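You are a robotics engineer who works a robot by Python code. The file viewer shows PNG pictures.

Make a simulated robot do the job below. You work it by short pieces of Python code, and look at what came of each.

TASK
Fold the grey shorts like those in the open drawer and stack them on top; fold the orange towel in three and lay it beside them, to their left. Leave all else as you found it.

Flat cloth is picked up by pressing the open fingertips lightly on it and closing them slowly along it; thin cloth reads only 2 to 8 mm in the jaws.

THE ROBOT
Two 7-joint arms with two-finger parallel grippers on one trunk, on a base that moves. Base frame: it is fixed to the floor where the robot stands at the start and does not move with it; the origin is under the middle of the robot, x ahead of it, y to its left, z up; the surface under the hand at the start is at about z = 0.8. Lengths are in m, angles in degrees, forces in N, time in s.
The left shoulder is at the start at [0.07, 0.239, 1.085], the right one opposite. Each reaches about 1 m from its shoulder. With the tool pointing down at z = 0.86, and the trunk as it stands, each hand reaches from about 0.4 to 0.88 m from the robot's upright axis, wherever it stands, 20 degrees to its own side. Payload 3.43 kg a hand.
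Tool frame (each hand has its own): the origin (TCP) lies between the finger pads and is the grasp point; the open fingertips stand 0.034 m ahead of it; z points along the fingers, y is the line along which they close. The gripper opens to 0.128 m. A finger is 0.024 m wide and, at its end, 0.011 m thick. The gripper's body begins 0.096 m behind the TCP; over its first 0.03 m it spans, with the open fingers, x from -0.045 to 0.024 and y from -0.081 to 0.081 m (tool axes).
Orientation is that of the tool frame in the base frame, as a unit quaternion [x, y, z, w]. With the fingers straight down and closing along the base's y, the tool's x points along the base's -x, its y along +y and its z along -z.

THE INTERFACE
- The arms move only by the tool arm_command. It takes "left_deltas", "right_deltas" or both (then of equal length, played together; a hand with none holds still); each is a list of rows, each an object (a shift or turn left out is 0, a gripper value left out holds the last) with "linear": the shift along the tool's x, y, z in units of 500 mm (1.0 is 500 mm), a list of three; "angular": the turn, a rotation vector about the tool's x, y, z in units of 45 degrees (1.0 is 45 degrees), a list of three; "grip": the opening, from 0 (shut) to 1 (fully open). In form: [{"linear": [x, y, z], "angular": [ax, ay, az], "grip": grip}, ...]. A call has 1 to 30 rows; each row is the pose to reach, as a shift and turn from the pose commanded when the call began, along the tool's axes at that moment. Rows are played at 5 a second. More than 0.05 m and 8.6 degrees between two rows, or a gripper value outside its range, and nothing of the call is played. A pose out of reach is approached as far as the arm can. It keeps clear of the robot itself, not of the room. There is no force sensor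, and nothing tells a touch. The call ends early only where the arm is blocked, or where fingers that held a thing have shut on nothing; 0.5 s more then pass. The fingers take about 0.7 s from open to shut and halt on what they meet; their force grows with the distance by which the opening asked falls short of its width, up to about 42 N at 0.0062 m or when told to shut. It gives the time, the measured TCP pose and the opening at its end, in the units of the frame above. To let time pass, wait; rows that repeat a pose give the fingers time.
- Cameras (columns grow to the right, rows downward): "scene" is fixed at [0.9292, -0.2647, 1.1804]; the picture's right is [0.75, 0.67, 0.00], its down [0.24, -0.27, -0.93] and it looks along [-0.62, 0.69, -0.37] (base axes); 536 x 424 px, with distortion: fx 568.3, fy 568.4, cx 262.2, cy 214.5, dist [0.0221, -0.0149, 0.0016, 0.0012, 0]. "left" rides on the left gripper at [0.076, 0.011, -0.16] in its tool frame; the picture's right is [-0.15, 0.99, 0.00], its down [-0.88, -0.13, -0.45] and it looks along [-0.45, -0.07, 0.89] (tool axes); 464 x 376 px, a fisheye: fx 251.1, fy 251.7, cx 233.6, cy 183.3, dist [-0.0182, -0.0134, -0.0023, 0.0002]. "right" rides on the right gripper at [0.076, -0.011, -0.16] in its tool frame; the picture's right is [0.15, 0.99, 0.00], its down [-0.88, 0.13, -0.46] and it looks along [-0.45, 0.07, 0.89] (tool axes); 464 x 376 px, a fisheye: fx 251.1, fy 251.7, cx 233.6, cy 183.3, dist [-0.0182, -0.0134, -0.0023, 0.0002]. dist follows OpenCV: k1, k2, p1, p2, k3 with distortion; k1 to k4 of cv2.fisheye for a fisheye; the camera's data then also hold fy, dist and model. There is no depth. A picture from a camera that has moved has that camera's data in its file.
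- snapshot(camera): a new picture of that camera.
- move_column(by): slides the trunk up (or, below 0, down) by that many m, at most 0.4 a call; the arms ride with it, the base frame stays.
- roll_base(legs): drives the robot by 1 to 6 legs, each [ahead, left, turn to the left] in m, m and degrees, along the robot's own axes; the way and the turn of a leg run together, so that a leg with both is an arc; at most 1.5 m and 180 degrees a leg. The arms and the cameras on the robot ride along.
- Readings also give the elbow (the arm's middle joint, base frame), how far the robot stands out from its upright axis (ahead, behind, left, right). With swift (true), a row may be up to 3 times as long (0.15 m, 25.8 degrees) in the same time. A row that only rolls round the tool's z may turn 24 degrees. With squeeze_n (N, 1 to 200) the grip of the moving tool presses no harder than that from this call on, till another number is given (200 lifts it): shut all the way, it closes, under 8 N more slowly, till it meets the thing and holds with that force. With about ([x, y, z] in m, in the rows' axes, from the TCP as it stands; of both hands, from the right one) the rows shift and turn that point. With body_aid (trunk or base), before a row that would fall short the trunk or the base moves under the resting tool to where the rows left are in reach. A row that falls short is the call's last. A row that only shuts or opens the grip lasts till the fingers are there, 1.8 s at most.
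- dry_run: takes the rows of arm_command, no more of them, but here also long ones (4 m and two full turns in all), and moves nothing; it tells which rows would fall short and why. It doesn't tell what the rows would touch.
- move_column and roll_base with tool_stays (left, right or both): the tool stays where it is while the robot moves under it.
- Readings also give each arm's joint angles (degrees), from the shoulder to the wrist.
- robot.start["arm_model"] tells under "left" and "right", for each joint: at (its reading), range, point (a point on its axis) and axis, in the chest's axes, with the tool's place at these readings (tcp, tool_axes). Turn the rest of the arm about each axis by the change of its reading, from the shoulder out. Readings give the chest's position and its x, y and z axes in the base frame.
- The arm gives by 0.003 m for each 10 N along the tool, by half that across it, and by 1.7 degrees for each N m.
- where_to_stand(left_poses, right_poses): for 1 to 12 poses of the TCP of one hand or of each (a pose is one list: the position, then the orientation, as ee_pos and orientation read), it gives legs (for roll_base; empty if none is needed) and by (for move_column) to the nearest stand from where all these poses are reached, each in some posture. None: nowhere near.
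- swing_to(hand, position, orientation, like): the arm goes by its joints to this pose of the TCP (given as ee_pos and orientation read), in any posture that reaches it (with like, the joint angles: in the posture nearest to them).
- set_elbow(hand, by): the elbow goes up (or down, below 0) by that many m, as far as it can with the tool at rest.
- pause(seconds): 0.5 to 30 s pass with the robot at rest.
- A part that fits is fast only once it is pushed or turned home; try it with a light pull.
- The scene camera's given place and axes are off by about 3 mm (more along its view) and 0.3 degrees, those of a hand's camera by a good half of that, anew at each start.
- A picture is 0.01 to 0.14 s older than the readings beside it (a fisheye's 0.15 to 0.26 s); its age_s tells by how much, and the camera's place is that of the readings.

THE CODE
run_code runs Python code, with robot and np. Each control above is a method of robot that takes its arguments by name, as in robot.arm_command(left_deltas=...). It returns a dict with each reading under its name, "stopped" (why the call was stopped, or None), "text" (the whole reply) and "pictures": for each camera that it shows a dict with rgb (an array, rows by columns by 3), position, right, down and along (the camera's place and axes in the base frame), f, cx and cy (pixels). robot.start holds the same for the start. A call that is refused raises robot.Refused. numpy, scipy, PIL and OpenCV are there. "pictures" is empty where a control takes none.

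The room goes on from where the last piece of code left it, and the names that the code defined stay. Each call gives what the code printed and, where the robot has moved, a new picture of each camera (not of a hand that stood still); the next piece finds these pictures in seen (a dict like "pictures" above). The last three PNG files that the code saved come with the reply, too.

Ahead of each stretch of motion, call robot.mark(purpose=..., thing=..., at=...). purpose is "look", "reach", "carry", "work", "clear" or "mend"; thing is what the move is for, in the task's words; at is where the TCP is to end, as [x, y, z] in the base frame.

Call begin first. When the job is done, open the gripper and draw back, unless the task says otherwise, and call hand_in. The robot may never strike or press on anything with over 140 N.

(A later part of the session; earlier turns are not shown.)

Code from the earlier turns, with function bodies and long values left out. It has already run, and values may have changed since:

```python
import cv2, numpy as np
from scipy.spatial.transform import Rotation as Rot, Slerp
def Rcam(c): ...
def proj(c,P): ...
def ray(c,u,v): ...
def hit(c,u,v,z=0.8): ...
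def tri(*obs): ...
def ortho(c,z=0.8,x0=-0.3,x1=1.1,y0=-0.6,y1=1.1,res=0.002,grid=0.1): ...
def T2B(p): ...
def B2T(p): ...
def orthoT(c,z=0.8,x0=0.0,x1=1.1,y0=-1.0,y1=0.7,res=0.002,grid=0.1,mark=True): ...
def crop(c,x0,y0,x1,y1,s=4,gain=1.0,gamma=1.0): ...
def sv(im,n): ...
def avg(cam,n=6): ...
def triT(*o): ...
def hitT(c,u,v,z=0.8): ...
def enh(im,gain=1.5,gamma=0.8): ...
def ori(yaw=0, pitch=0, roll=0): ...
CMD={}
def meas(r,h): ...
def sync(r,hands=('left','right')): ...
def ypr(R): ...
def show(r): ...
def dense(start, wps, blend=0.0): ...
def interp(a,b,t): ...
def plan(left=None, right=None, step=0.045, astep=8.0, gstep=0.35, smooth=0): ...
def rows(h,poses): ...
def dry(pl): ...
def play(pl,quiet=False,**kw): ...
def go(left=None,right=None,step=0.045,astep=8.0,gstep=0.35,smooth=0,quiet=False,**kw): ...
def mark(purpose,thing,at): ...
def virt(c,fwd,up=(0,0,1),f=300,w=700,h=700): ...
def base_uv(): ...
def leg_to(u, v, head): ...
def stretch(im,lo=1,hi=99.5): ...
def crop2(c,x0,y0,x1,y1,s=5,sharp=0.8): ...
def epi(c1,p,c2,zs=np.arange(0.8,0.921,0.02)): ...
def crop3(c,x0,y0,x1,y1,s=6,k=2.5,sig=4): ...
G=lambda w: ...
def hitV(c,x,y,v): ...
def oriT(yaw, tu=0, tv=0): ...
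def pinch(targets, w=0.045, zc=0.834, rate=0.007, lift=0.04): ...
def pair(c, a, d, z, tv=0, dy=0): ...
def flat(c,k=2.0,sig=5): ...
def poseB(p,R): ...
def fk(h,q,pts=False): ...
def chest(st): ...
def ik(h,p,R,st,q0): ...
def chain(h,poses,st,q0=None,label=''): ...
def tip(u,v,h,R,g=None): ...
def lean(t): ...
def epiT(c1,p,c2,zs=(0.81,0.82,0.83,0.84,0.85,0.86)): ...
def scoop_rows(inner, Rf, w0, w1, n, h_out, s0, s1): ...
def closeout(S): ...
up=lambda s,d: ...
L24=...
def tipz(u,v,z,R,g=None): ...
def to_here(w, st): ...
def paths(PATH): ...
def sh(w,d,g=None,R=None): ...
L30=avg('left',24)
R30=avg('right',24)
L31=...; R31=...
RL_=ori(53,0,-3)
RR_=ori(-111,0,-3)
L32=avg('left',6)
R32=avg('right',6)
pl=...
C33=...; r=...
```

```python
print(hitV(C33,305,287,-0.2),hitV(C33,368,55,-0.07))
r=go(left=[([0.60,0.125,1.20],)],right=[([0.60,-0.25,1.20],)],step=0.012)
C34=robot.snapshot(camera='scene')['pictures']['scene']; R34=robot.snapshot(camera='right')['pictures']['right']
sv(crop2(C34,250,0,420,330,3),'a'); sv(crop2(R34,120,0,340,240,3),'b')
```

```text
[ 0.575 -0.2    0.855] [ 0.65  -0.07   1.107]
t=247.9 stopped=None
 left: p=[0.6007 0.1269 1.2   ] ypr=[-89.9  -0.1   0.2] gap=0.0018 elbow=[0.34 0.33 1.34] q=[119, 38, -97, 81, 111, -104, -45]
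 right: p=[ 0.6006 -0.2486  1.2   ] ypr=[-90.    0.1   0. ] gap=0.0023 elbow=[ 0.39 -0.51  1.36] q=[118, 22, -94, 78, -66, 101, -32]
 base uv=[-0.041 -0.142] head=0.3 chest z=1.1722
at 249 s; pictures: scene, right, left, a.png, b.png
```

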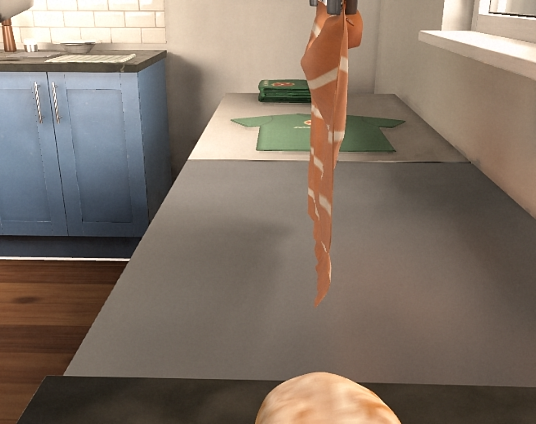

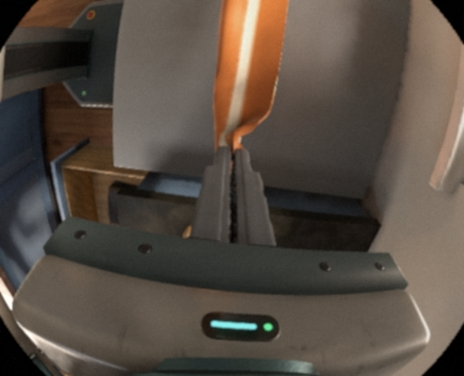

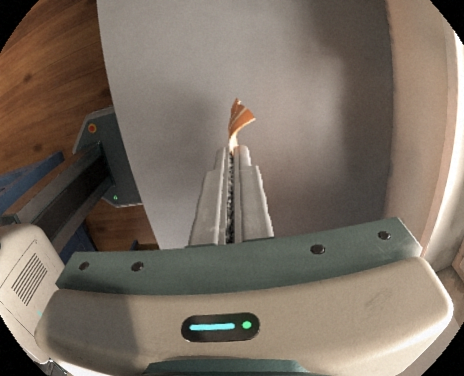

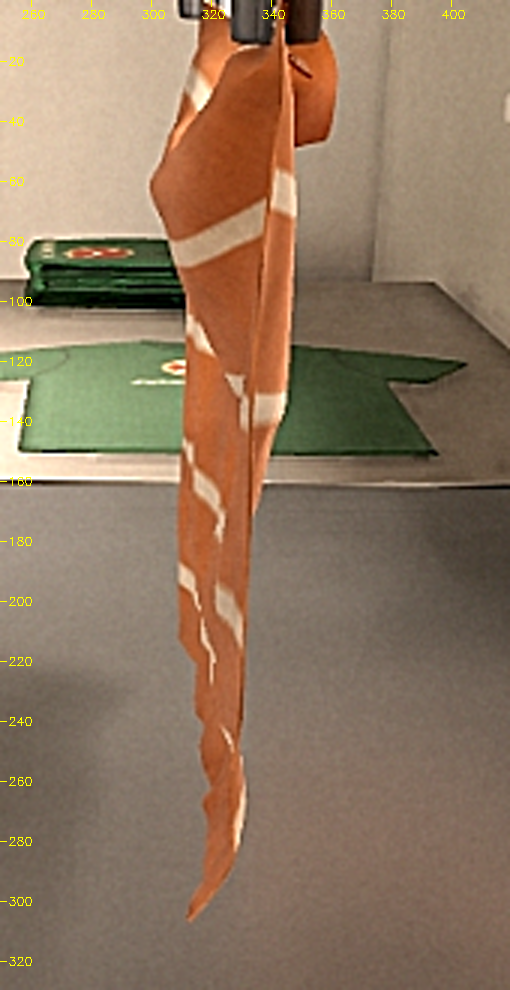

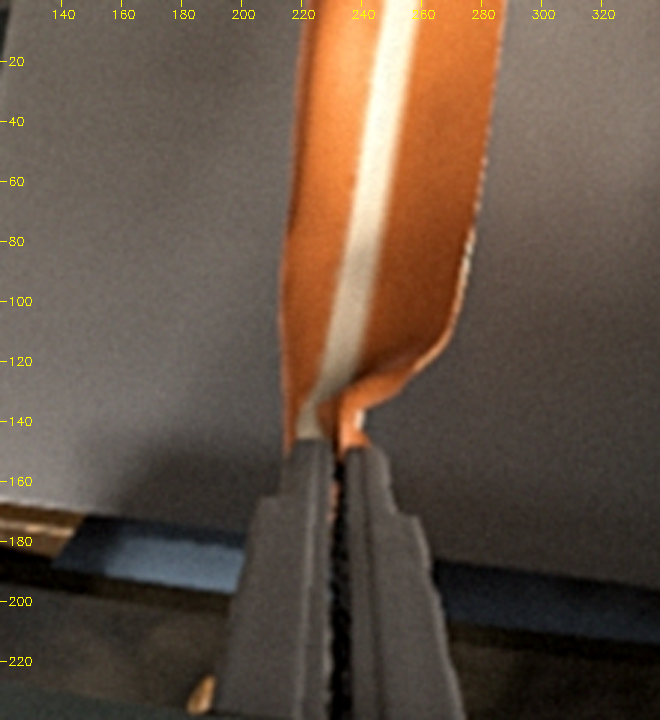

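```python
vl,vr=0.130,-0.252
Wt=[(0.37,0.345,0),(0.385,0.305,-5),(0.53,0.19,-15),(0.66,0.085,-22),(0.715,0.04,-25),(0.712,0.014,-25)]
for k in (1.0,0.7,0.4):
    pl=plan(left=[tip(u,vl,h,lean(t*k)) for u,h,t in Wt],right=[tip(u,vr,h,lean(t*k)) for u,h,t in Wt],step=[0.028,0.018,0.028,0.03,0.025,0.014],smooth=1)
    r=dry(pl)
    if 'short' not in r['text']: break
print(k)
if 'short' not in r['text']:
    mark('work','orange towel',[0.715,vl,0.846]); r=play(pl)
    C35=robot.snapshot(camera='scene')['pictures']['scene']; sv(crop2(C35,120,170,500,380,3),'a')
```

```text
30 rows: left hand would fall short: row 27, 28, 29, 30 (row 27: the arm is stretched; short by 0.014 m and 1.0 degrees; no clear posture reaches the last pose from here; it does with the base 0.1 m ahead and 0.0 to the left; it does with the tool turned by [19.0, -23.0, 0.0] degrees about the base axes; with body_aid the robot looks for a place from which the rows are in reach)
right hand would fall short: row 27, 28, 29, 30 (row 27: the arm is stretched; short by 0.023 m and 1.0 degrees; no clear posture reaches the last pose from here; it does with the base 0.1 m ahead and 0.0 to the left and the trunk moved by -0.15; it does with the tool turned by [19.0, -23.0, 0.0] degrees about the base axes; with body_aid the robot looks for a place from which the rows are in reach)
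30 rows: left hand would fall short: row 29, 30 (row 29: the arm is stretched; short by 0.009 m and 0.0 degrees; the last pose is in reach with the trunk moved by -0.05 m; with body_aid the robot looks for a place from which the rows are in reach)
right hand would fall short: row 28, 29, 30 (row 28: the arm is stretched; short by 0.009 m and 0.0 degrees; no clear posture reaches the last pose from here; it does with the base 0.1 m ahead and 0.0 to the left; it does with the tool turned by [29.0, -3.0, -6.0] degrees about the base axes; with body_aid the robot looks for a place from which the rows are in reach)
30 rows: every row is in reach
0.4
t=255.9 stopped=None
 left: p=[0.7186 0.1318 0.8472] ypr=[-90.   -0.1 -10.1] gap=0.0019 elbow=[0.44 0.23 1.15] q=[88, 22, -104, 46, 103, -87, -68]
 right: p=[ 0.7177 -0.2505  0.8477] ypr=[-90.2  -0.1 -10. ] gap=0.0023 elbow=[ 0.46 -0.41  1.14] q=[87, 8, -102, 41, -77, 87, -57]
 base uv=[-0.041 -0.142] head=0.3 chest z=1.1701
at 256 s; pictures: scene, right, left, a.png
```

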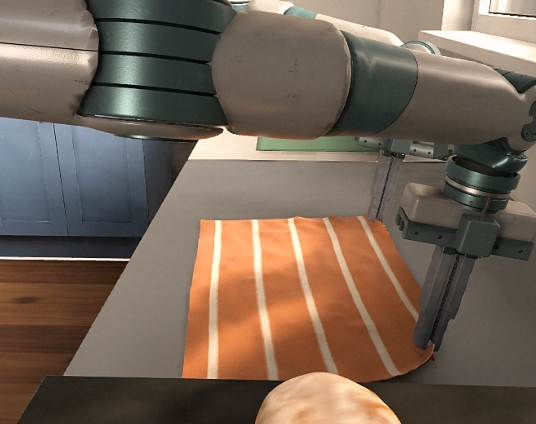

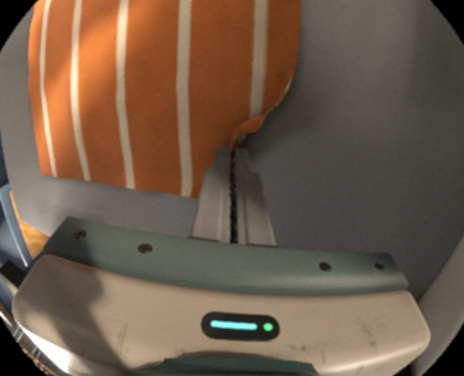

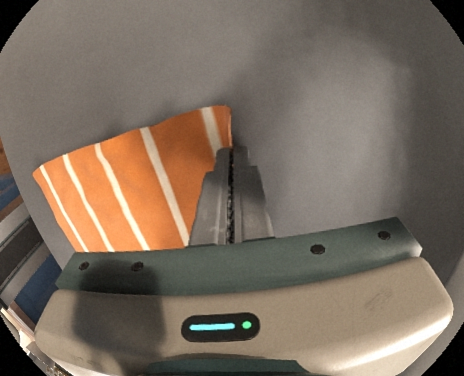

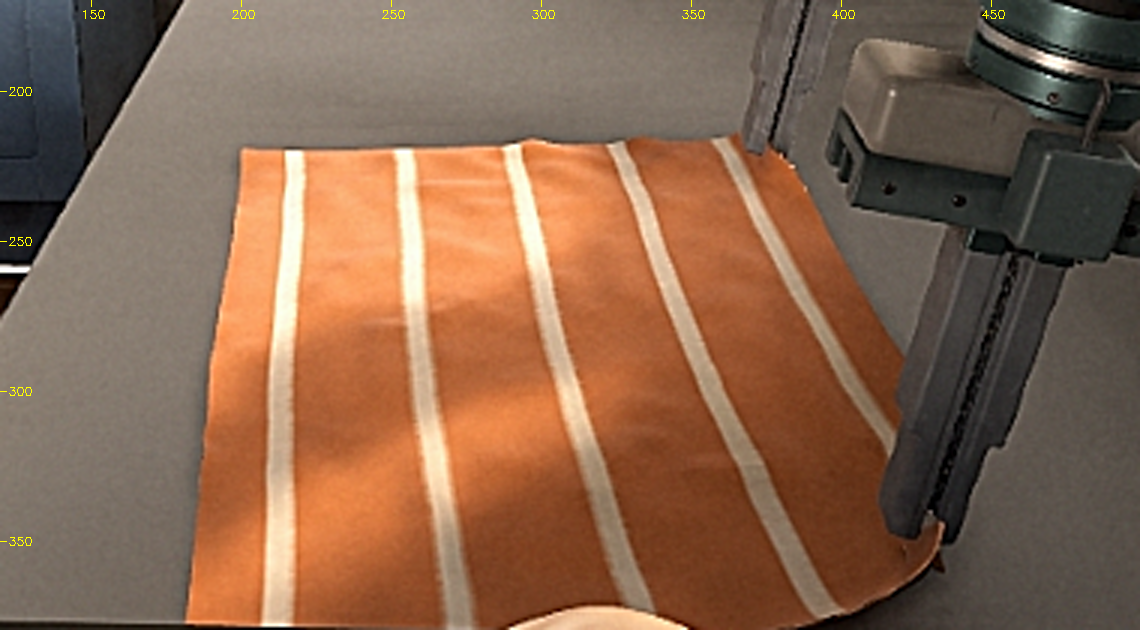

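```python
L35=avg('left',6); R35=avg('right',6)
print('near-left',hitT(L35,33,173,0.801),hitT(C35,200,220,0.801),'near-right',hitT(R35,41,174,0.801))
print('far-left',hitT(L35,229,107,0.81),'far edge',hitT(R35,300,30,0.802),hitT(C35,410,270,0.802))
sv(orthoT(R35,0.801,x0=0.3,x1=0.85,y0=-0.45,y1=0.25,res=0.0008,grid=0.05),'a'); sv(orthoT(L35,0.801,x0=0.3,x1=0.85,y0=-0.45,y1=0.25,res=0.0008,grid=0.05),'b')
```

```text
near-left [0.403 0.136 0.801] [0.401 0.138 0.801] near-right [ 0.441 -0.328  0.801]
far-left [0.715 0.174 0.81 ] far edge [ 0.748 -0.136  0.802] [ 0.734 -0.046  0.802]
at 256 s; pictures: a.png, b.png
```

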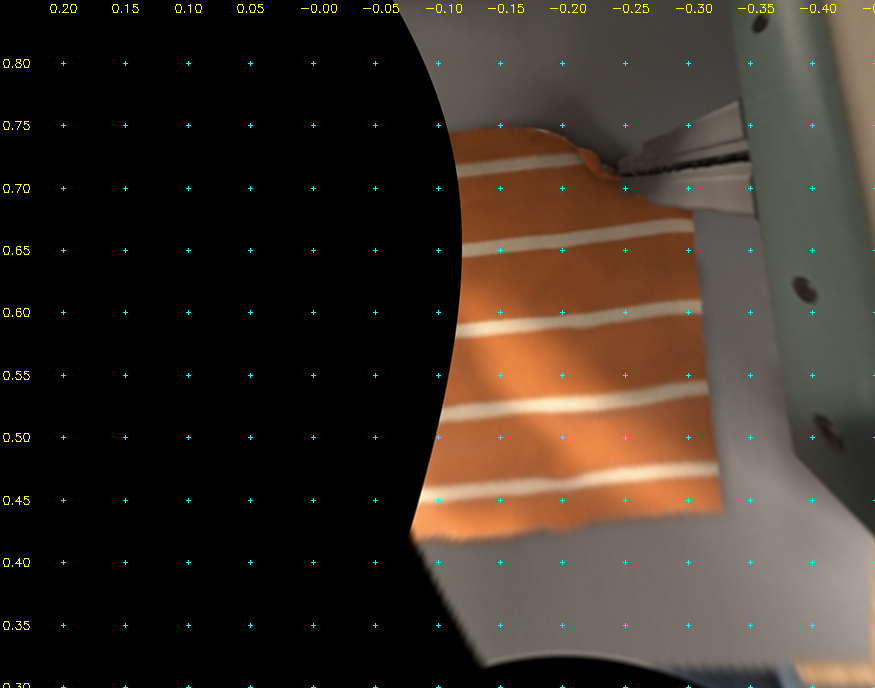

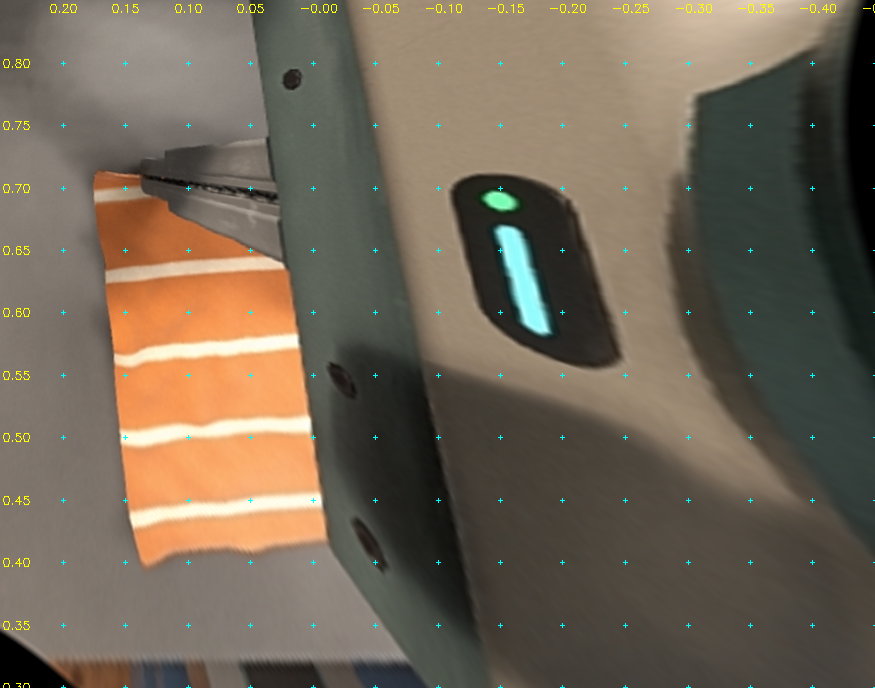

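```python
mark('clear','orange towel',[0.66,-0.08,1.02])
pl=plan(left=[tip(0.727,vl,0.012,lean(-6),G(0.035)),tip(0.735,vl,0.05,lean(-3),G(0.04)),([0.68,0.0,1.05],ori(0),G(0.08))],
        right=[tip(0.729,vr,0.012,lean(-6),G(0.035)),tip(0.738,vr,0.05,lean(-3),G(0.04)),([0.56,-0.30,1.05],ori(0),G(0.08))],step=[0.02,0.02,0.04],gstep=[G(0.009),.3,.3])
r=dry(pl)
if 'short' not in r['text']:
    r=play(pl)
    L36=avg('left',8); R36=avg('right',8); C36=avg('scene',4)
    sv(orthoT(R36,0.801,x0=0.3,x1=0.85,y0=-0.45,y1=0.25,res=0.0008,grid=0.05),'a'); sv(orthoT(L36,0.801,x0=0.3,x1=0.85,y0=-0.45,y1=0.25,res=0.0008,grid=0.05),'b')
```

```text
18 rows: every row is in reach
t=260.3 stopped=None
 left: p=[6.804e-01 7.000e-04 1.050e+00] ypr=[-0.1 -0.1 -0.1] gap=0.0799 elbow=[0.42 0.22 1.3 ] q=[109, 21, -106, 71, 110, -87, 46]
 right: p=[ 0.5597 -0.2987  1.0496] ypr=[-0.2  0.1 -0.1] gap=0.0803 elbow=[ 0.39 -0.59  1.27] q=[106, 34, -95, 101, -76, 91, -113]
 base uv=[-0.041 -0.142] head=0.3 chest z=1.1718
at 260 s; pictures: scene, right, left, a.png, b.png
```

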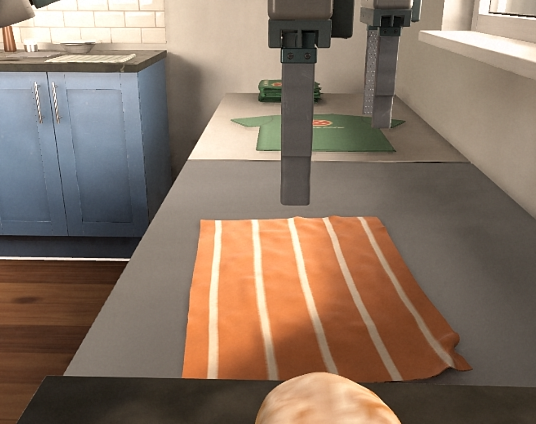

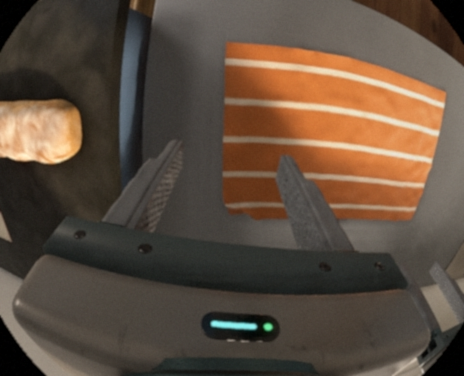

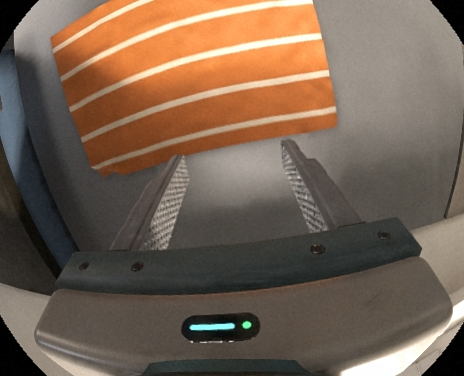

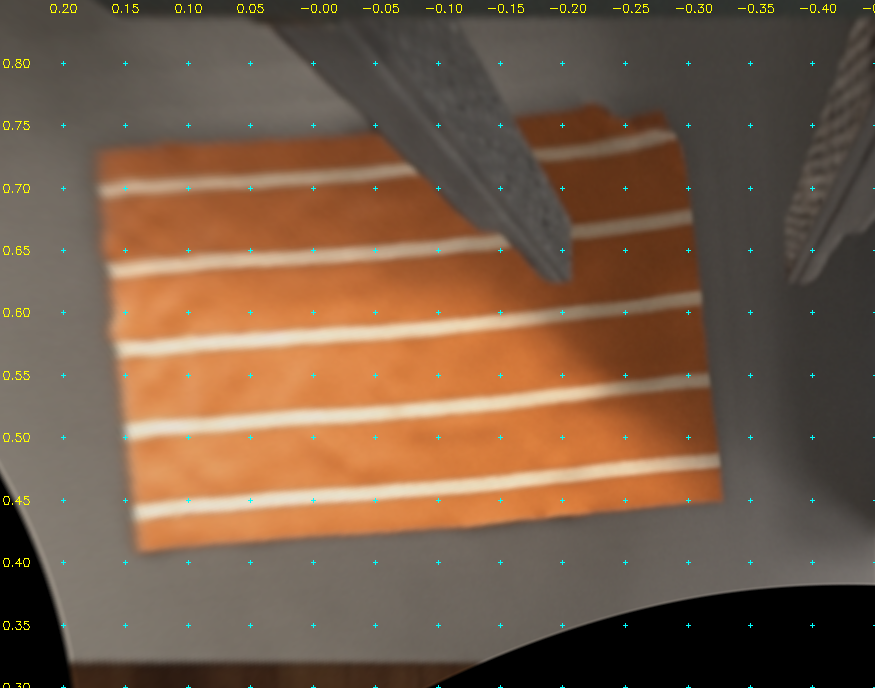

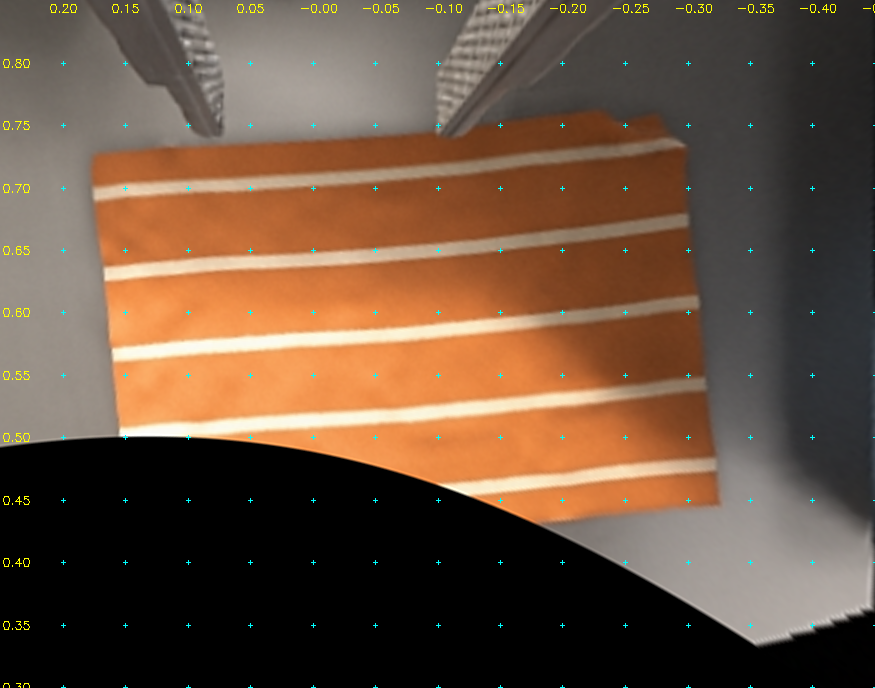

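```python
YW=5.3; es=np.array([-np.sin(np.radians(YW)),np.cos(np.radians(YW))]); ew=np.array([es[1],-es[0]]); O=np.array([0.448,-0.326])
def TP(s,w): return O+es*s+ew*w
def oriW(tw,ts): return Rot.from_euler('z',YW,degrees=True)*oriT(0,tw,ts)
def scoopT(s_in,w,sg,tw,w0=0.033,w1=0.009,n=4,h=-0.0012,lean_=2.0):
    # sg=+1: the outer finger is on the +s side
    out=[]
    for k in range(n+1):
        ww=w0+(w1-w0)*k/n; R=oriW(tw,-sg*lean_); c=TP(s_in+sg*ww/2,w)
        out.append(tip(c[0],c[1],h+0.012*abs(np.sin(np.radians(tw)))+(ww/2+0.011)*np.sin(np.radians(lean_)),R,G(ww)))
    return out
def arcT(s0,s1,w,tws,lean_end,h_end=0.01):
    sg=np.sign(s1-s0); c=(s0+s1)/2; r=abs(s1-s0)/2; out=[]
    for a,k,ln,tw in zip((25,55,90,125,155,180),(0.93,0.88,0.85,0.88,0.95,1.0),(8,8,-0.15*lean_end,-0.55*lean_end,-0.85*lean_end,-lean_end),np.linspace(tws[0],tws[1],6)):
        p=TP(c-sg*r*k*np.cos(np.radians(a)),w); out.append(tip(p[0],p[1],max(h_end,r*k*np.sin(np.radians(a))+0.004),oriW(tw,sg*ln),0.0))
    return out
def fold1(twL,twR,le):
    a=scoopT(0.028,0.293,-1,twL); b=scoopT(0.028,0.024,-1,0)
    return a,b,arcT(0.028,0.277,0.293,(twL,4),le),arcT(0.028,0.277,0.024,(0,twR),le)
for st in [(0.02,-0.12,0),(0.02,-0.09,0),(0.0,-0.12,0),(0.03,-0.14,0)]:
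    for twL in (6,12):
        a,b,c,d=fold1(twL,-12,35)
        r=robot.dry_run(**{h+'_deltas':rows(h,[to_here(w,st) for w in W_]) for h,W_ in (('left',[up(a[0],0.1),a[0],a[-1]]+c),('right',[up(b[0],0.1),b[0],b[-1]]+d))})
        print(st,twL,r['text'][:170].replace('\n',' | '))
```

```text
(0.02, -0.12, 0) 6 every row is in reach
(0.02, -0.12, 0) 12 every row is in reach
(0.02, -0.09, 0) 6 left hand would fall short: row 1, 2 (row 1: joint 2 at its end (1 is at the shoulder); short by 0.007 m and 0.0 degrees; another posture of the arm reaches the last pose
(0.02, -0.09, 0) 12 every row is in reach
(0.0, -0.12, 0) 6 left hand would fall short: row 2 (row 2: joint 2 at its end (1 is at the shoulder); short by 0.02 m and 0.0 degrees; another posture of the arm reaches the last pose; wi
(0.0, -0.12, 0) 12 every row is in reach
(0.03, -0.14, 0) 6 every row is in reach
(0.03, -0.14, 0) 12 every row is in reach
at 260 s; pictures: scene
```

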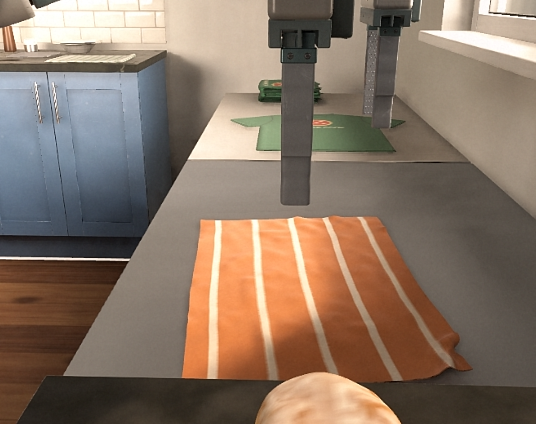

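```python
a,b,c,d=fold1(6,-12,35)
mark('reach','orange towel',a[0][0])
r=robot.roll_base(legs=[leg_to(0.025,-0.127,0)]); sync(r)
pl=plan(left=[(a[0][0]+[0,0.06,0.11],a[0][1],G(0.045)),up(a[0],0.04)],right=[(b[0][0]+[0.02,0,0.10],b[0][1],G(0.045)),up(b[0],0.04)],smooth=1)
r=dry(pl)
if 'short' not in r['text']:
    r=play(pl)
    L37=avg('left',6); R37=avg('right',6)
    def ov(c,pts,x0,x1,y0,y1,z=0.801,res=0.0003):
        im=orthoT(c,z,x0=x0,x1=x1,y0=y0,y1=y1,res=res,grid=0.02)
        for p in pts: cv2.circle(im,(int((y1-p[1])/res),int((x1-p[0])/res)),5,(0,255,0),2)
        return im
    sv(np.hstack([ov(L37,[TP(0.028,0.293),TP(-0.005,0.293)],0.66,0.82,-0.36,-0.21),ov(R37,[TP(0.028,0.024),TP(-0.005,0.024)],0.40,0.56,-0.39,-0.24)]),'a')
```

```text
9 rows: every row is in reach
t=265.4 stopped=None
 left: p=[ 0.7365 -0.2883  0.8739] ypr=[5.3 6.1 1.8] gap=0.0329 elbow=[ 0.5  -0.04  1.18] q=[93, -16, -112, 42, 102, -76, 63]
 right: p=[ 0.4729 -0.313   0.873 ] ypr=[5.2 0.  1.9] gap=0.0334 elbow=[ 0.42 -0.65  1.17] q=[92, 45, -104, 131, -97, 78, -98]
 base uv=[ 0.02  -0.126] head=-0.2 chest z=1.1705
at 265 s; pictures: scene, right, left, a.png
```

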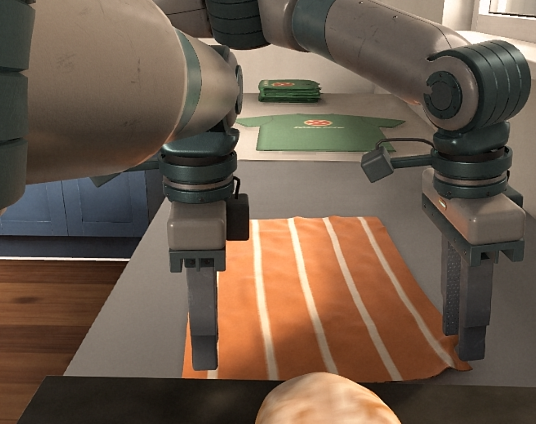

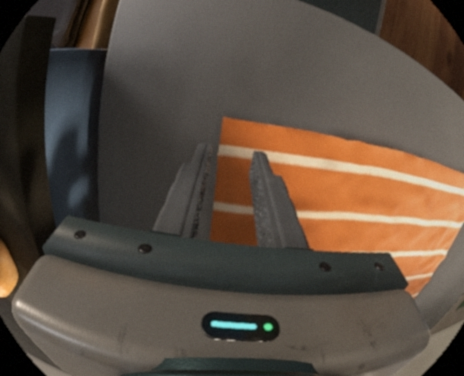

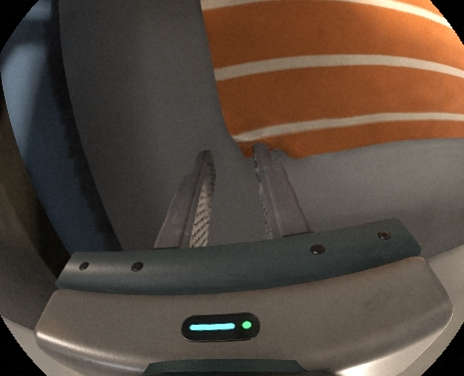

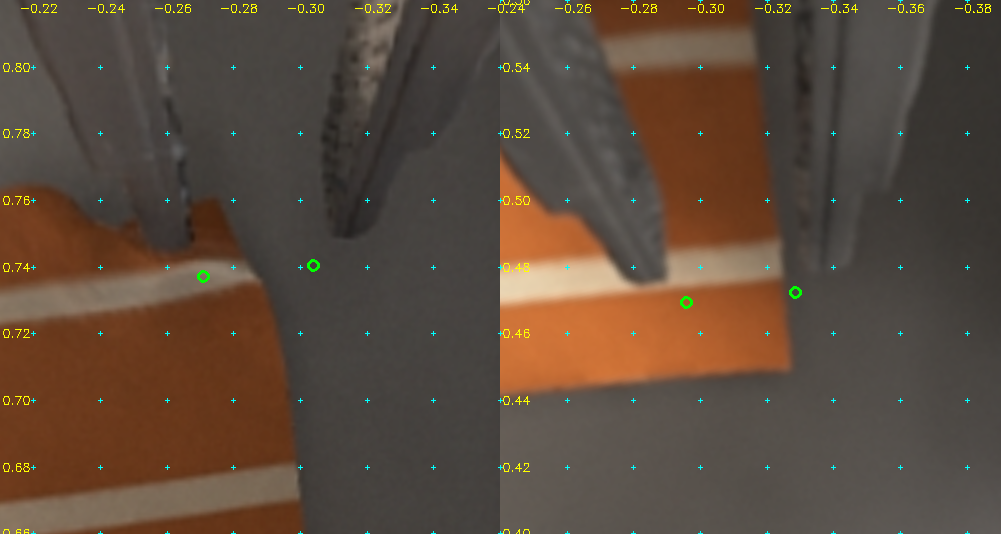

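```python
a=scoopT(0.037,0.291,-1,5); b=scoopT(0.028,0.024,-1,0)
r=go(left=[a[0]],right=[b[0]],step=0.014,quiet=True); print({h:(meas(r,h)[0]-CMD[h][0]).round(4) for h in CMD})
r=closeout({'left':a,'right':b}); show(r)
if not r['stopped']:
    mark('work','orange towel',c[-1][0])
    r=go(left=[c[0]],right=[d[0]],step=0.02)
    L38=avg('left',3); R38=avg('right',3)
    sv(np.hstack([crop2(L38,160,0,320,200,3),crop2(R38,160,60,320,260,3)]),'a')
```

```text
{'left': array([0.0011, 0.0003, 0.0011]), 'right': array([0.0018, 0.0008, 0.0011])}
t=267.9 stopped=None
 left: p=[ 0.7328 -0.2682  0.8363] ypr=[5.3 5.  1.9] gap=0.0023 elbow=[ 0.5  -0.02  1.16] q=[90, -14, -112, 45, 100, -74, 64]
 right: p=[ 0.4718 -0.3013  0.8351] ypr=[5.2 0.  2.2] gap=0.0023 elbow=[ 0.43 -0.64  1.15] q=[87, 43, -105, 130, -102, 76, -97]
 base uv=[ 0.02  -0.126] head=-0.2 chest z=1.1705
t=269.1 stopped=None
 left: p=[ 0.7333 -0.2557  0.8857] ypr=[5.2 6.  7.8] gap=0.0022 elbow=[ 0.5  -0.03  1.19] q=[95, -15, -114, 45, 102, -80, 64]
 right: p=[ 0.4699 -0.2801  0.8859] ypr=[ 5.1 -0.1  8. ] gap=0.0023 elbow=[ 0.42 -0.64  1.17] q=[91, 44, -101, 132, -95, 74, -97]
 base uv=[ 0.02  -0.126] head=-0.2 chest z=1.1694
at 269 s; pictures: scene, right, left, a.png
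```

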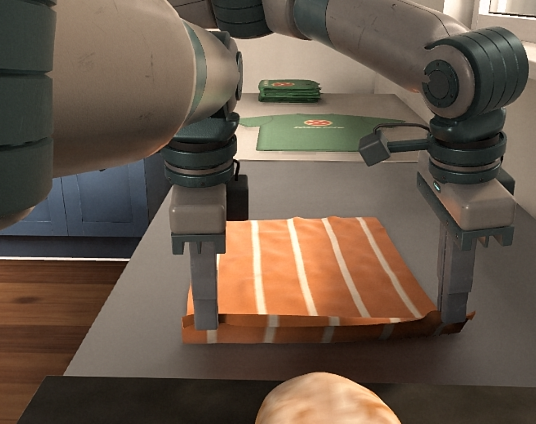

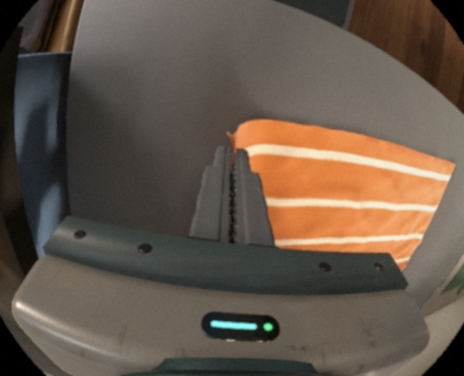

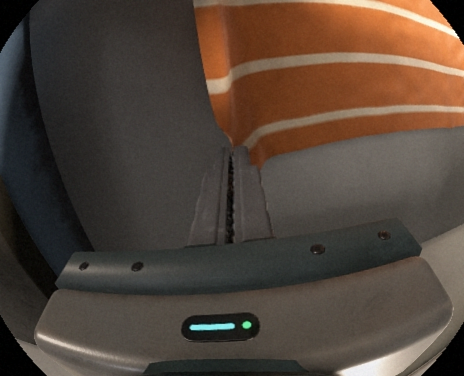

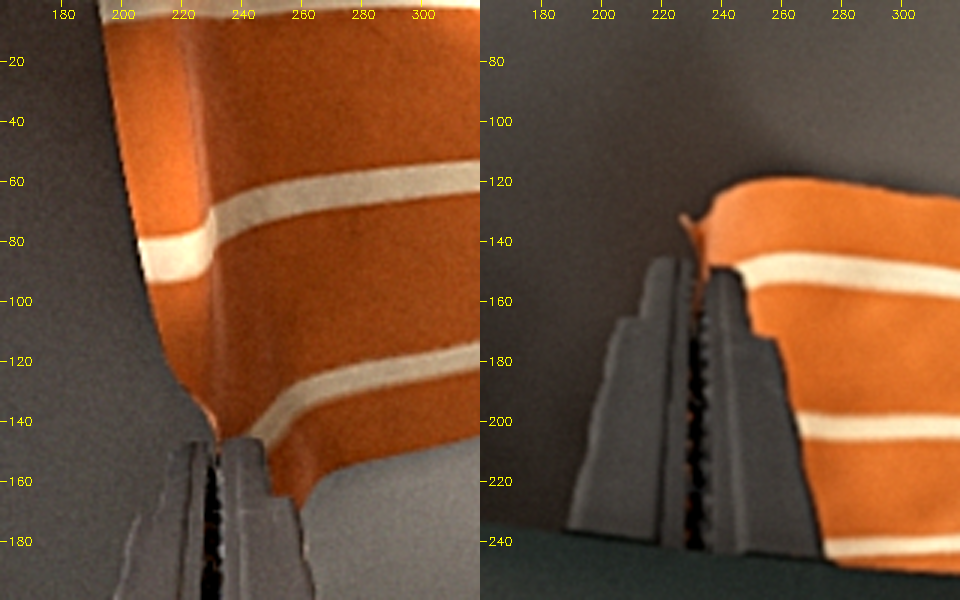

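```python
def releaseT(s1,w,tw,sg,le):
    p=TP(s1+sg*0.012,w); q=TP(s1+sg*0.04,w)
    return [tip(p[0],p[1],0.016,oriW(tw,-sg*le),G(0.026)),tip(q[0],q[1],0.05,oriW(tw,-sg*le*0.6),G(0.035))]
c=arcT(0.028,0.279,0.291,(6,4),35,0.012); d=arcT(0.028,0.279,0.024,(0,-12),35,0.012)
eL=TP(0.36,0.27); eR=TP(0.30,0.04)
pl=plan(left=c[1:]+releaseT(0.279,0.291,4,1,35)+[([*eL,1.0],oriW(3,0),G(0.07))],right=d[1:]+releaseT(0.279,0.024,-12,1,30)+[([*eR,1.0],oriW(-4,4),G(0.07))],
        step=[0.025,0.025,0.025,0.022,0.018,0.02,0.025,0.04],gstep=[.3]*5+[G(0.009),.3,.3])
r=dry(pl)
if 'short' not in r['text']:
    r=play(pl)
    L39=avg('left',6); R39=avg('right',6); C39=avg('scene',4)
    sv(orthoT(R39,0.803,x0=0.3,x1=0.85,y0=-0.3,y1=0.25,res=0.0007,grid=0.05),'a'); sv(orthoT(L39,0.803,x0=0.3,x1=0.85,y0=-0.3,y1=0.25,res=0.0007,grid=0.05),'b')
```

```text
25 rows: every row is in reach
t=275.6 stopped=None
 left: p=[0.6847 0.0573 0.9988] ypr=[ 5.5  3.1 -0.3] gap=0.0702 elbow=[0.45 0.32 1.28] q=[108, 33, -109, 93, 102, -79, 62]
 right: p=[ 0.4619 -0.0237  0.9989] ypr=[ 5.1 -3.9  3.8] gap=0.0706 elbow=[ 0.52 -0.38  1.25] q=[100, 5, -90, 108, -77, 83, -82]
 base uv=[ 0.02  -0.126] head=-0.2 chest z=1.1721
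at 276 s; pictures: scene, right, left, a.png, b.png
```

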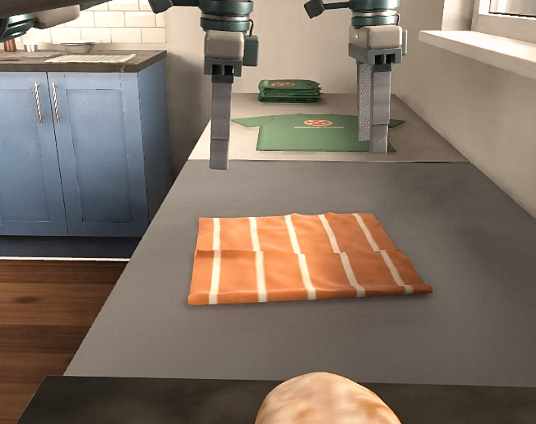

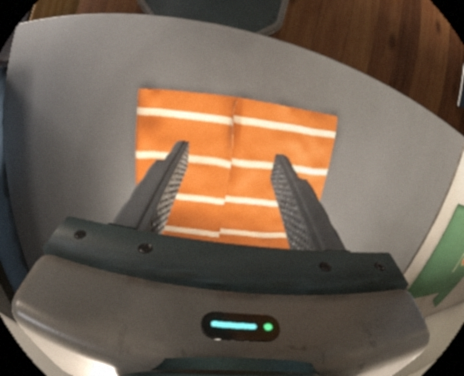

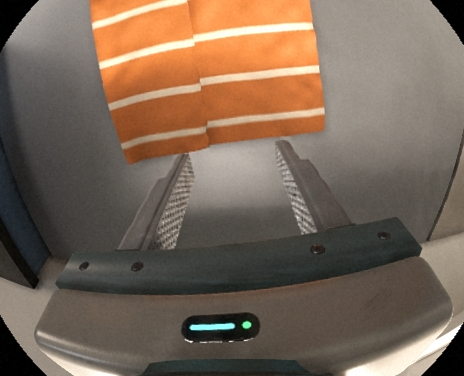

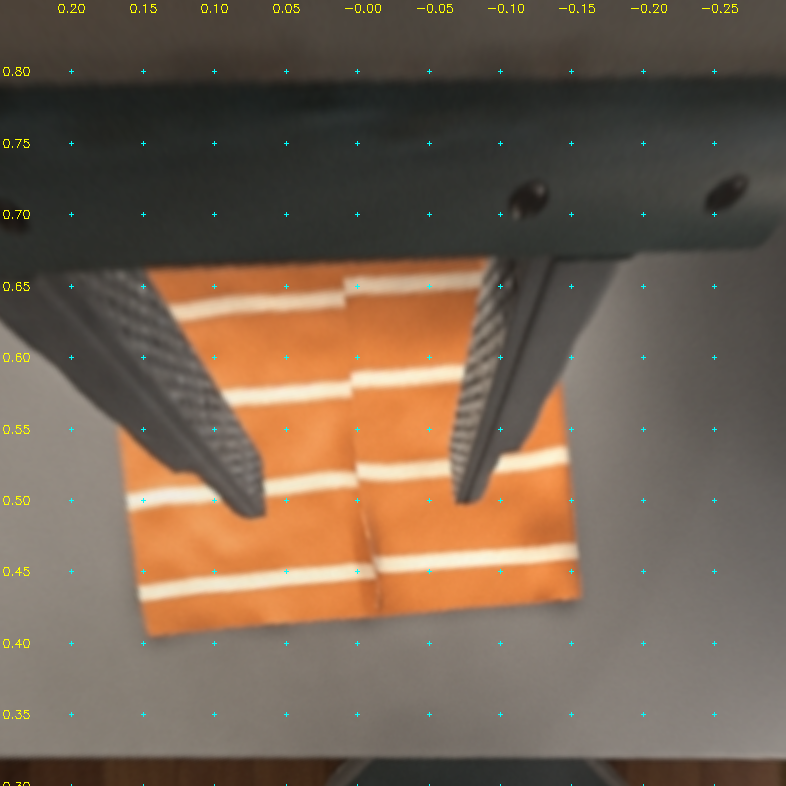

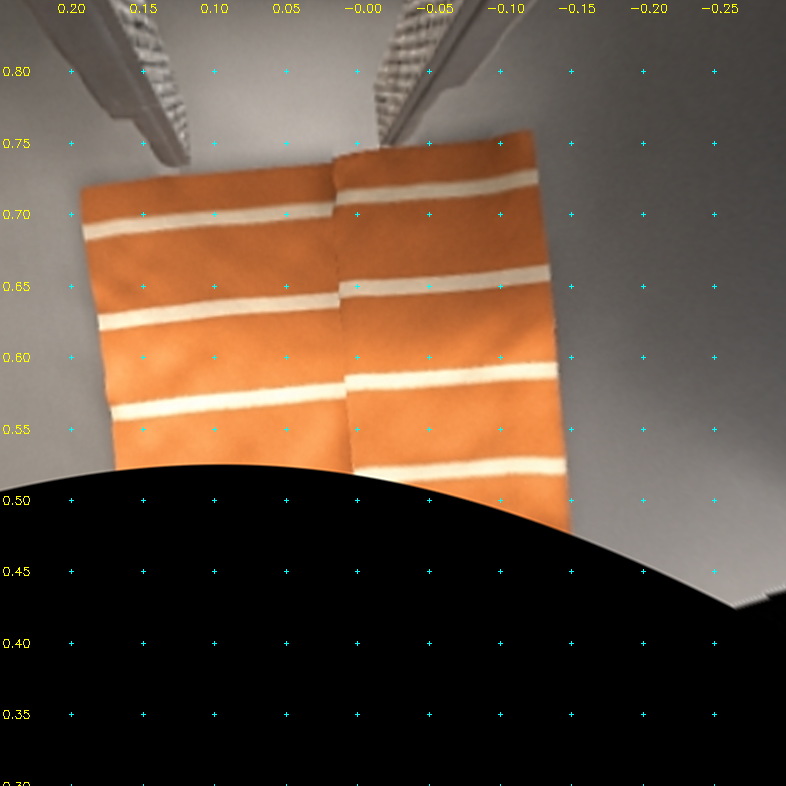

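```python
FL=hitT(L39,325,130,0.801)[:2]; FR_=hitT(L39,128,163,0.804)[:2]; NL=hitT(R39,337,116,0.801)[:2]; NR_=hitT(R39,139,88,0.804)[:2]; print(FL,FR_,NL,NR_)
def oriY(yw,tw,ts): return Rot.from_euler('z',yw,degrees=True)*oriT(0,tw,ts)
def scoopP(pin,yw,sg,tw,w0=0.032,w1=0.009,n=4,h=-0.0012,lean_=2.0):
    e=np.array([-np.sin(np.radians(yw)),np.cos(np.radians(yw))]); out=[]
    for k in range(n+1):
        ww=w0+(w1-w0)*k/n; c_=pin+e*sg*ww/2
        out.append(tip(c_[0],c_[1],h+0.012*abs(np.sin(np.radians(tw)))+(ww/2+0.011)*np.sin(np.radians(lean_)),oriY(yw,tw,-sg*lean_),G(ww)))
    return out
def arcP(p0,p1,yws,tws,sg,le,h_end=0.014):
    c_=(p0+p1)/2; hv=(p1-p0)/2; r_=np.linalg.norm(hv); out=[]
    for a_,k,ln,tw,yw in zip((25,55,90,125,155,180),(0.93,0.86,0.82,0.86,0.94,1.0),(6,6,-0.15*le,-0.55*le,-0.85*le,-le),np.linspace(*tws,6),np.linspace(*yws,6)):
        p=c_-hv*k*np.cos(np.radians(a_)); out.append(tip(p[0],p[1],max(h_end,r_*k*np.sin(np.radians(a_))+0.005),oriY(yw,tw,sg*ln),0.0))
    return out
def unit(x): return x/np.linalg.norm(x)
e1=unit(FL-NL); n1=np.array([-e1[1],e1[0]]); y1=np.degrees(np.arctan2(e1[1],e1[0]))
e2=unit(FR_-NR_); n2=np.array([-e2[1],e2[0]]); y2=np.degrees(np.arctan2(e2[1],e2[0]))
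pN=NL+e1*0.023-n1*0.026; pF=FL-e1*0.023-n1*0.026; D=np.linalg.norm(pF-pN); mid=(NR_+FR_)/2-e2*0.002
qN=mid-e2*D/2+n2*0.031; qF=mid+e2*D/2+n2*0.031; print(y1,y2,D,pN,pF,qN,qF)
def fold2(leL,leR): return scoopP(pF,y1,1,0),scoopP(pN,y1,1,0),arcP(pF,qF,(y1,y2),(0,6),-1,leL),arcP(pN,qN,(y1,y2),(-3,0),-1,leR)
ok=None
for st in [(0.01,-0.03,0),(0.01,-0.01,0),(0.0,-0.05,0),(0.02,0.01,0)]:
    for leL in (35,28):
        a,b,c,d=fold2(leL,35)
        r=robot.dry_run(**{h+'_deltas':rows(h,[to_here(w,st) for w in W_]) for h,W_ in (('left',[up(a[0],0.1),a[0],a[-1]]+c),('right',[up(b[0],0.1),b[0],b[-1]]+d))})
        print(st,leL,r['text'][:150].replace('\n',' | '))
        if ok is None and 'short' not in r['text']: ok=(st,leL)
print(ok)
```

```text
[0.719 0.197] [ 0.757 -0.12 ] [0.405 0.147] [ 0.431 -0.155]
9.047571999900711 6.127914652306624 0.2719559717948382 [0.43180245 0.12494034] [0.70037478 0.16770664] [ 0.45350121 -0.12140608] [ 0.72390324 -0.09237518]
(0.01, -0.03, 0) 35 left hand would fall short: row 9 (row 9: joint 2 at its end (1 is at the shoulder); short by 0.047 m and 5.0 degrees; no clear posture reaches the la
(0.01, -0.03, 0) 28 left hand would fall short: row 9 (row 9: joint 2 at its end (1 is at the shoulder); short by 0.011 m and 1.0 degrees; no clear posture reaches the la
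(0.01, -0.01, 0) 35 left hand would fall short: row 8, 9 (row 8: joint 2 at its end (1 is at the shoulder); short by 0.014 m and 2.0 degrees; no clear posture reaches the
(0.01, -0.01, 0) 28 left hand would fall short: row 9 (row 9: joint 2 at its end (1 is at the shoulder); short by 0.033 m and 3.0 degrees; no clear posture reaches the la
(0.0, -0.05, 0) 35 left hand would fall short: row 9 (row 9: joint 2 at its end (1 is at the shoulder); short by 0.044 m and 5.0 degrees; no clear posture reaches the la
(0.0, -0.05, 0) 28 every row is in reach
(0.02, 0.01, 0) 35 left hand would fall short: row 8, 9 (row 8: joint 2 at its end (1 is at the shoulder); short by 0.02 m and 3.0 degrees; no clear posture reaches the 
(0.02, 0.01, 0) 28 left hand would fall short: row 9 (row 9: joint 2 at its end (1 is at the shoulder); short by 0.046 m and 4.0 degrees; no clear posture reaches the la
((0.0, -0.05, 0), 28)
at 276 s; pictures: scene
```

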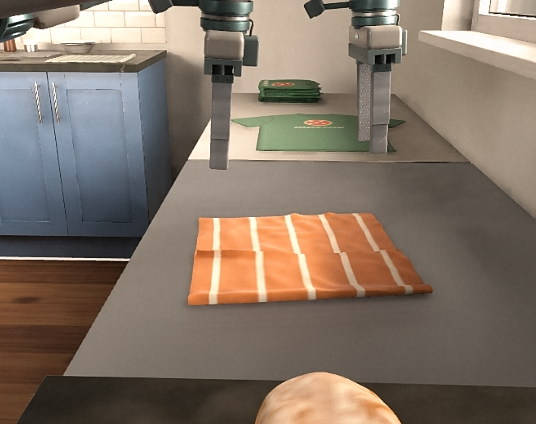

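```python
cs=avg('scene'); cl=avg('left'); cr=avg('right')
print(pF,qF,pN,qN,y1,y2,base_uv())
sv(np.hstack([cl['rgb'],cr['rgb']]),'a')
sv(ov(cs,[pF,qF,pN,qN],0.33,0.85,-0.3,0.3,res=0.0008),'b')
sv(cs['rgb'],'c')
for h in CMD: print(h,CMD[h][0].round(3),CMD[h][1].as_euler('zyx',degrees=True).round(1),CMD[h][2])
```

```text
[0.70037478 0.16770664] [ 0.72390324 -0.09237518] [0.43180245 0.12494034] [ 0.45350121 -0.12140608] 9.047571999900711 6.127914652306624 (array([ 0.02038853, -0.12627445]), -0.20000000000000284)
left [0.684 0.057 1.   ] [ 174.7    3.  -179.7] 0.546875
right [ 0.46  -0.024  1.   ] [ 175.    -4.3 -176.4] 0.546875
at 276 s; pictures: a.png, b.png, c.png
```

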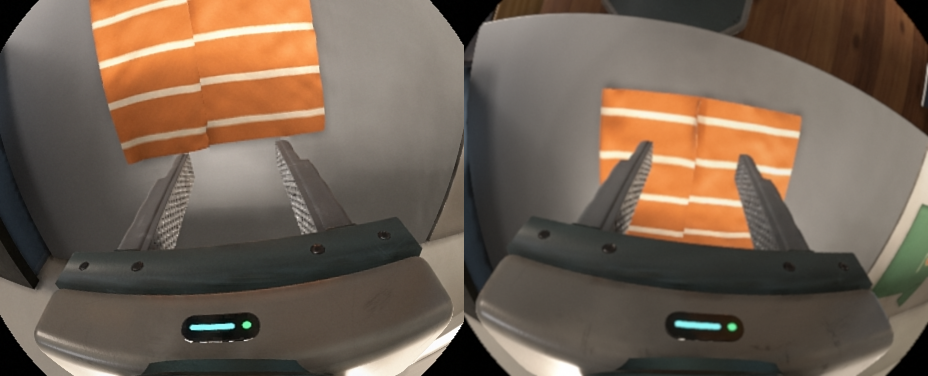

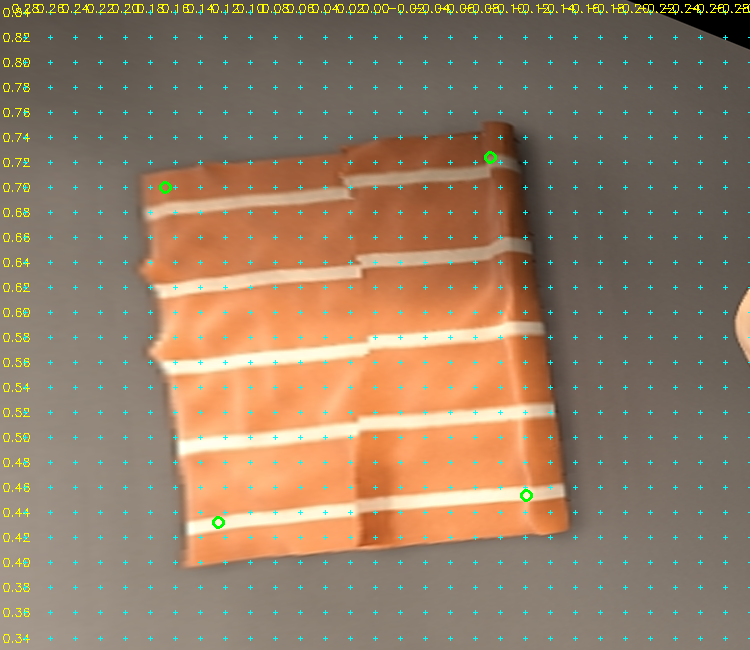

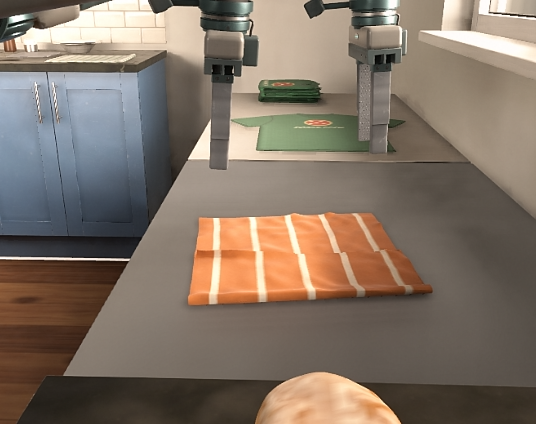

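```python
sv(np.hstack([ov(cl,[pF,qF,pN,qN],0.36,0.80,-0.2,0.24,res=0.0008),ov(cr,[pF,qF,pN,qN],0.36,0.80,-0.2,0.24,res=0.0008)]),'a')
a,b,c,d=fold2(28,35)
st=(0.0,-0.05,0)
print(leg_to(*st))
for w in (a[0],a[-1],c[-1],b[0],b[-1],d[-1]): print(w[0].round(3),(w[0]+w[1].apply([0,0,0.034])).round(4),w[2])
```

```text
[-0.020521634952932723, 0.07623879203074223, 0.20000000000000284]
[0.698 0.185 0.834] [0.6979 0.1835 0.7997] 0.25
[0.699 0.173 0.833] [0.6997 0.1722 0.7993] 0.0703125
[ 0.722 -0.109  0.844] [ 0.7239 -0.0924  0.814 ] 0.0
[0.429 0.142 0.834] [0.4293 0.1407 0.7997] 0.25
[0.431 0.131 0.833] [0.4311 0.1294 0.7993] 0.0703125
[ 0.456 -0.141  0.842] [ 0.4535 -0.1214  0.814 ] 0.0
at 276 s; pictures: a.png
```

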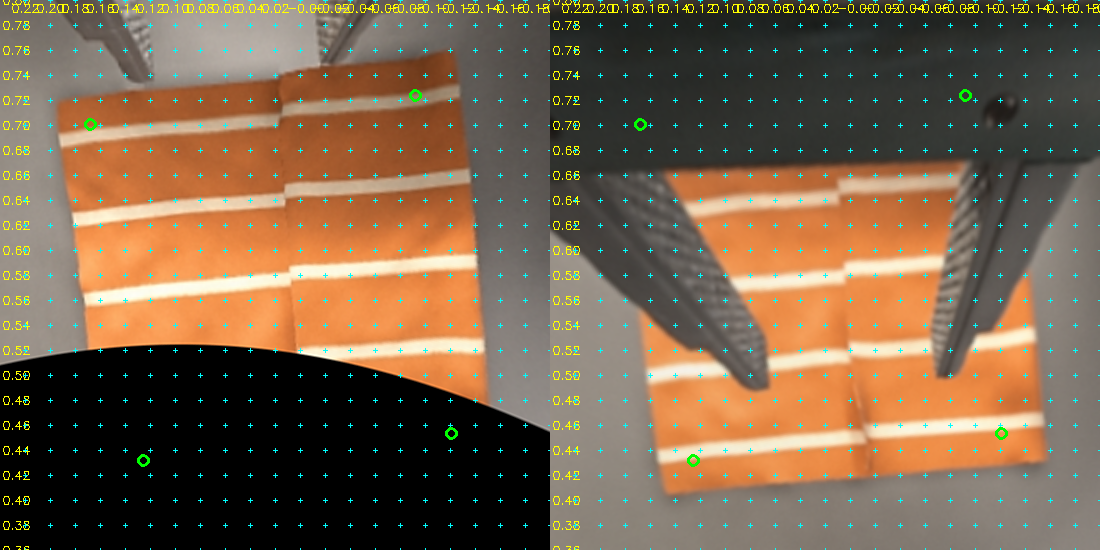

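```python
mark('reach','orange towel, left edge',a[0][0])
r=robot.roll_base(legs=[leg_to(*st)]); sync(r); print(base_uv())
pl=plan(left=[up(a[0],0.04)],right=[up(b[0],0.04)])
r=dry(pl)
if 'short' not in r['text']:
    play(pl)
    cl=avg('left'); cr=avg('right')
    sv(np.hstack([ov(cl,[pF],0.62,0.76,0.10,0.24),ov(cr,[pN],0.36,0.50,0.06,0.20)]),'a')
```

```text
(array([ 0.00276757, -0.0540732 ]), 0.0)
4 rows: every row is in reach
t=279.6 stopped=None
 left: p=[0.6984 0.1859 0.8742] ypr=[ 8.9  0.2 -2. ] gap=0.0322 elbow=[0.44 0.4  1.2 ] q=[97, 34, -112, 82, 99, -72, 55]
 right: p=[0.4293 0.143  0.8742] ypr=[ 9.2 -0.  -1.7] gap=0.0325 elbow=[ 0.49 -0.18  1.18] q=[92, -11, -101, 96, -89, 80, -82]
 base uv=[ 0.003 -0.054] head=0.0 chest z=1.1716
at 280 s; pictures: scene, right, left, a.png
```

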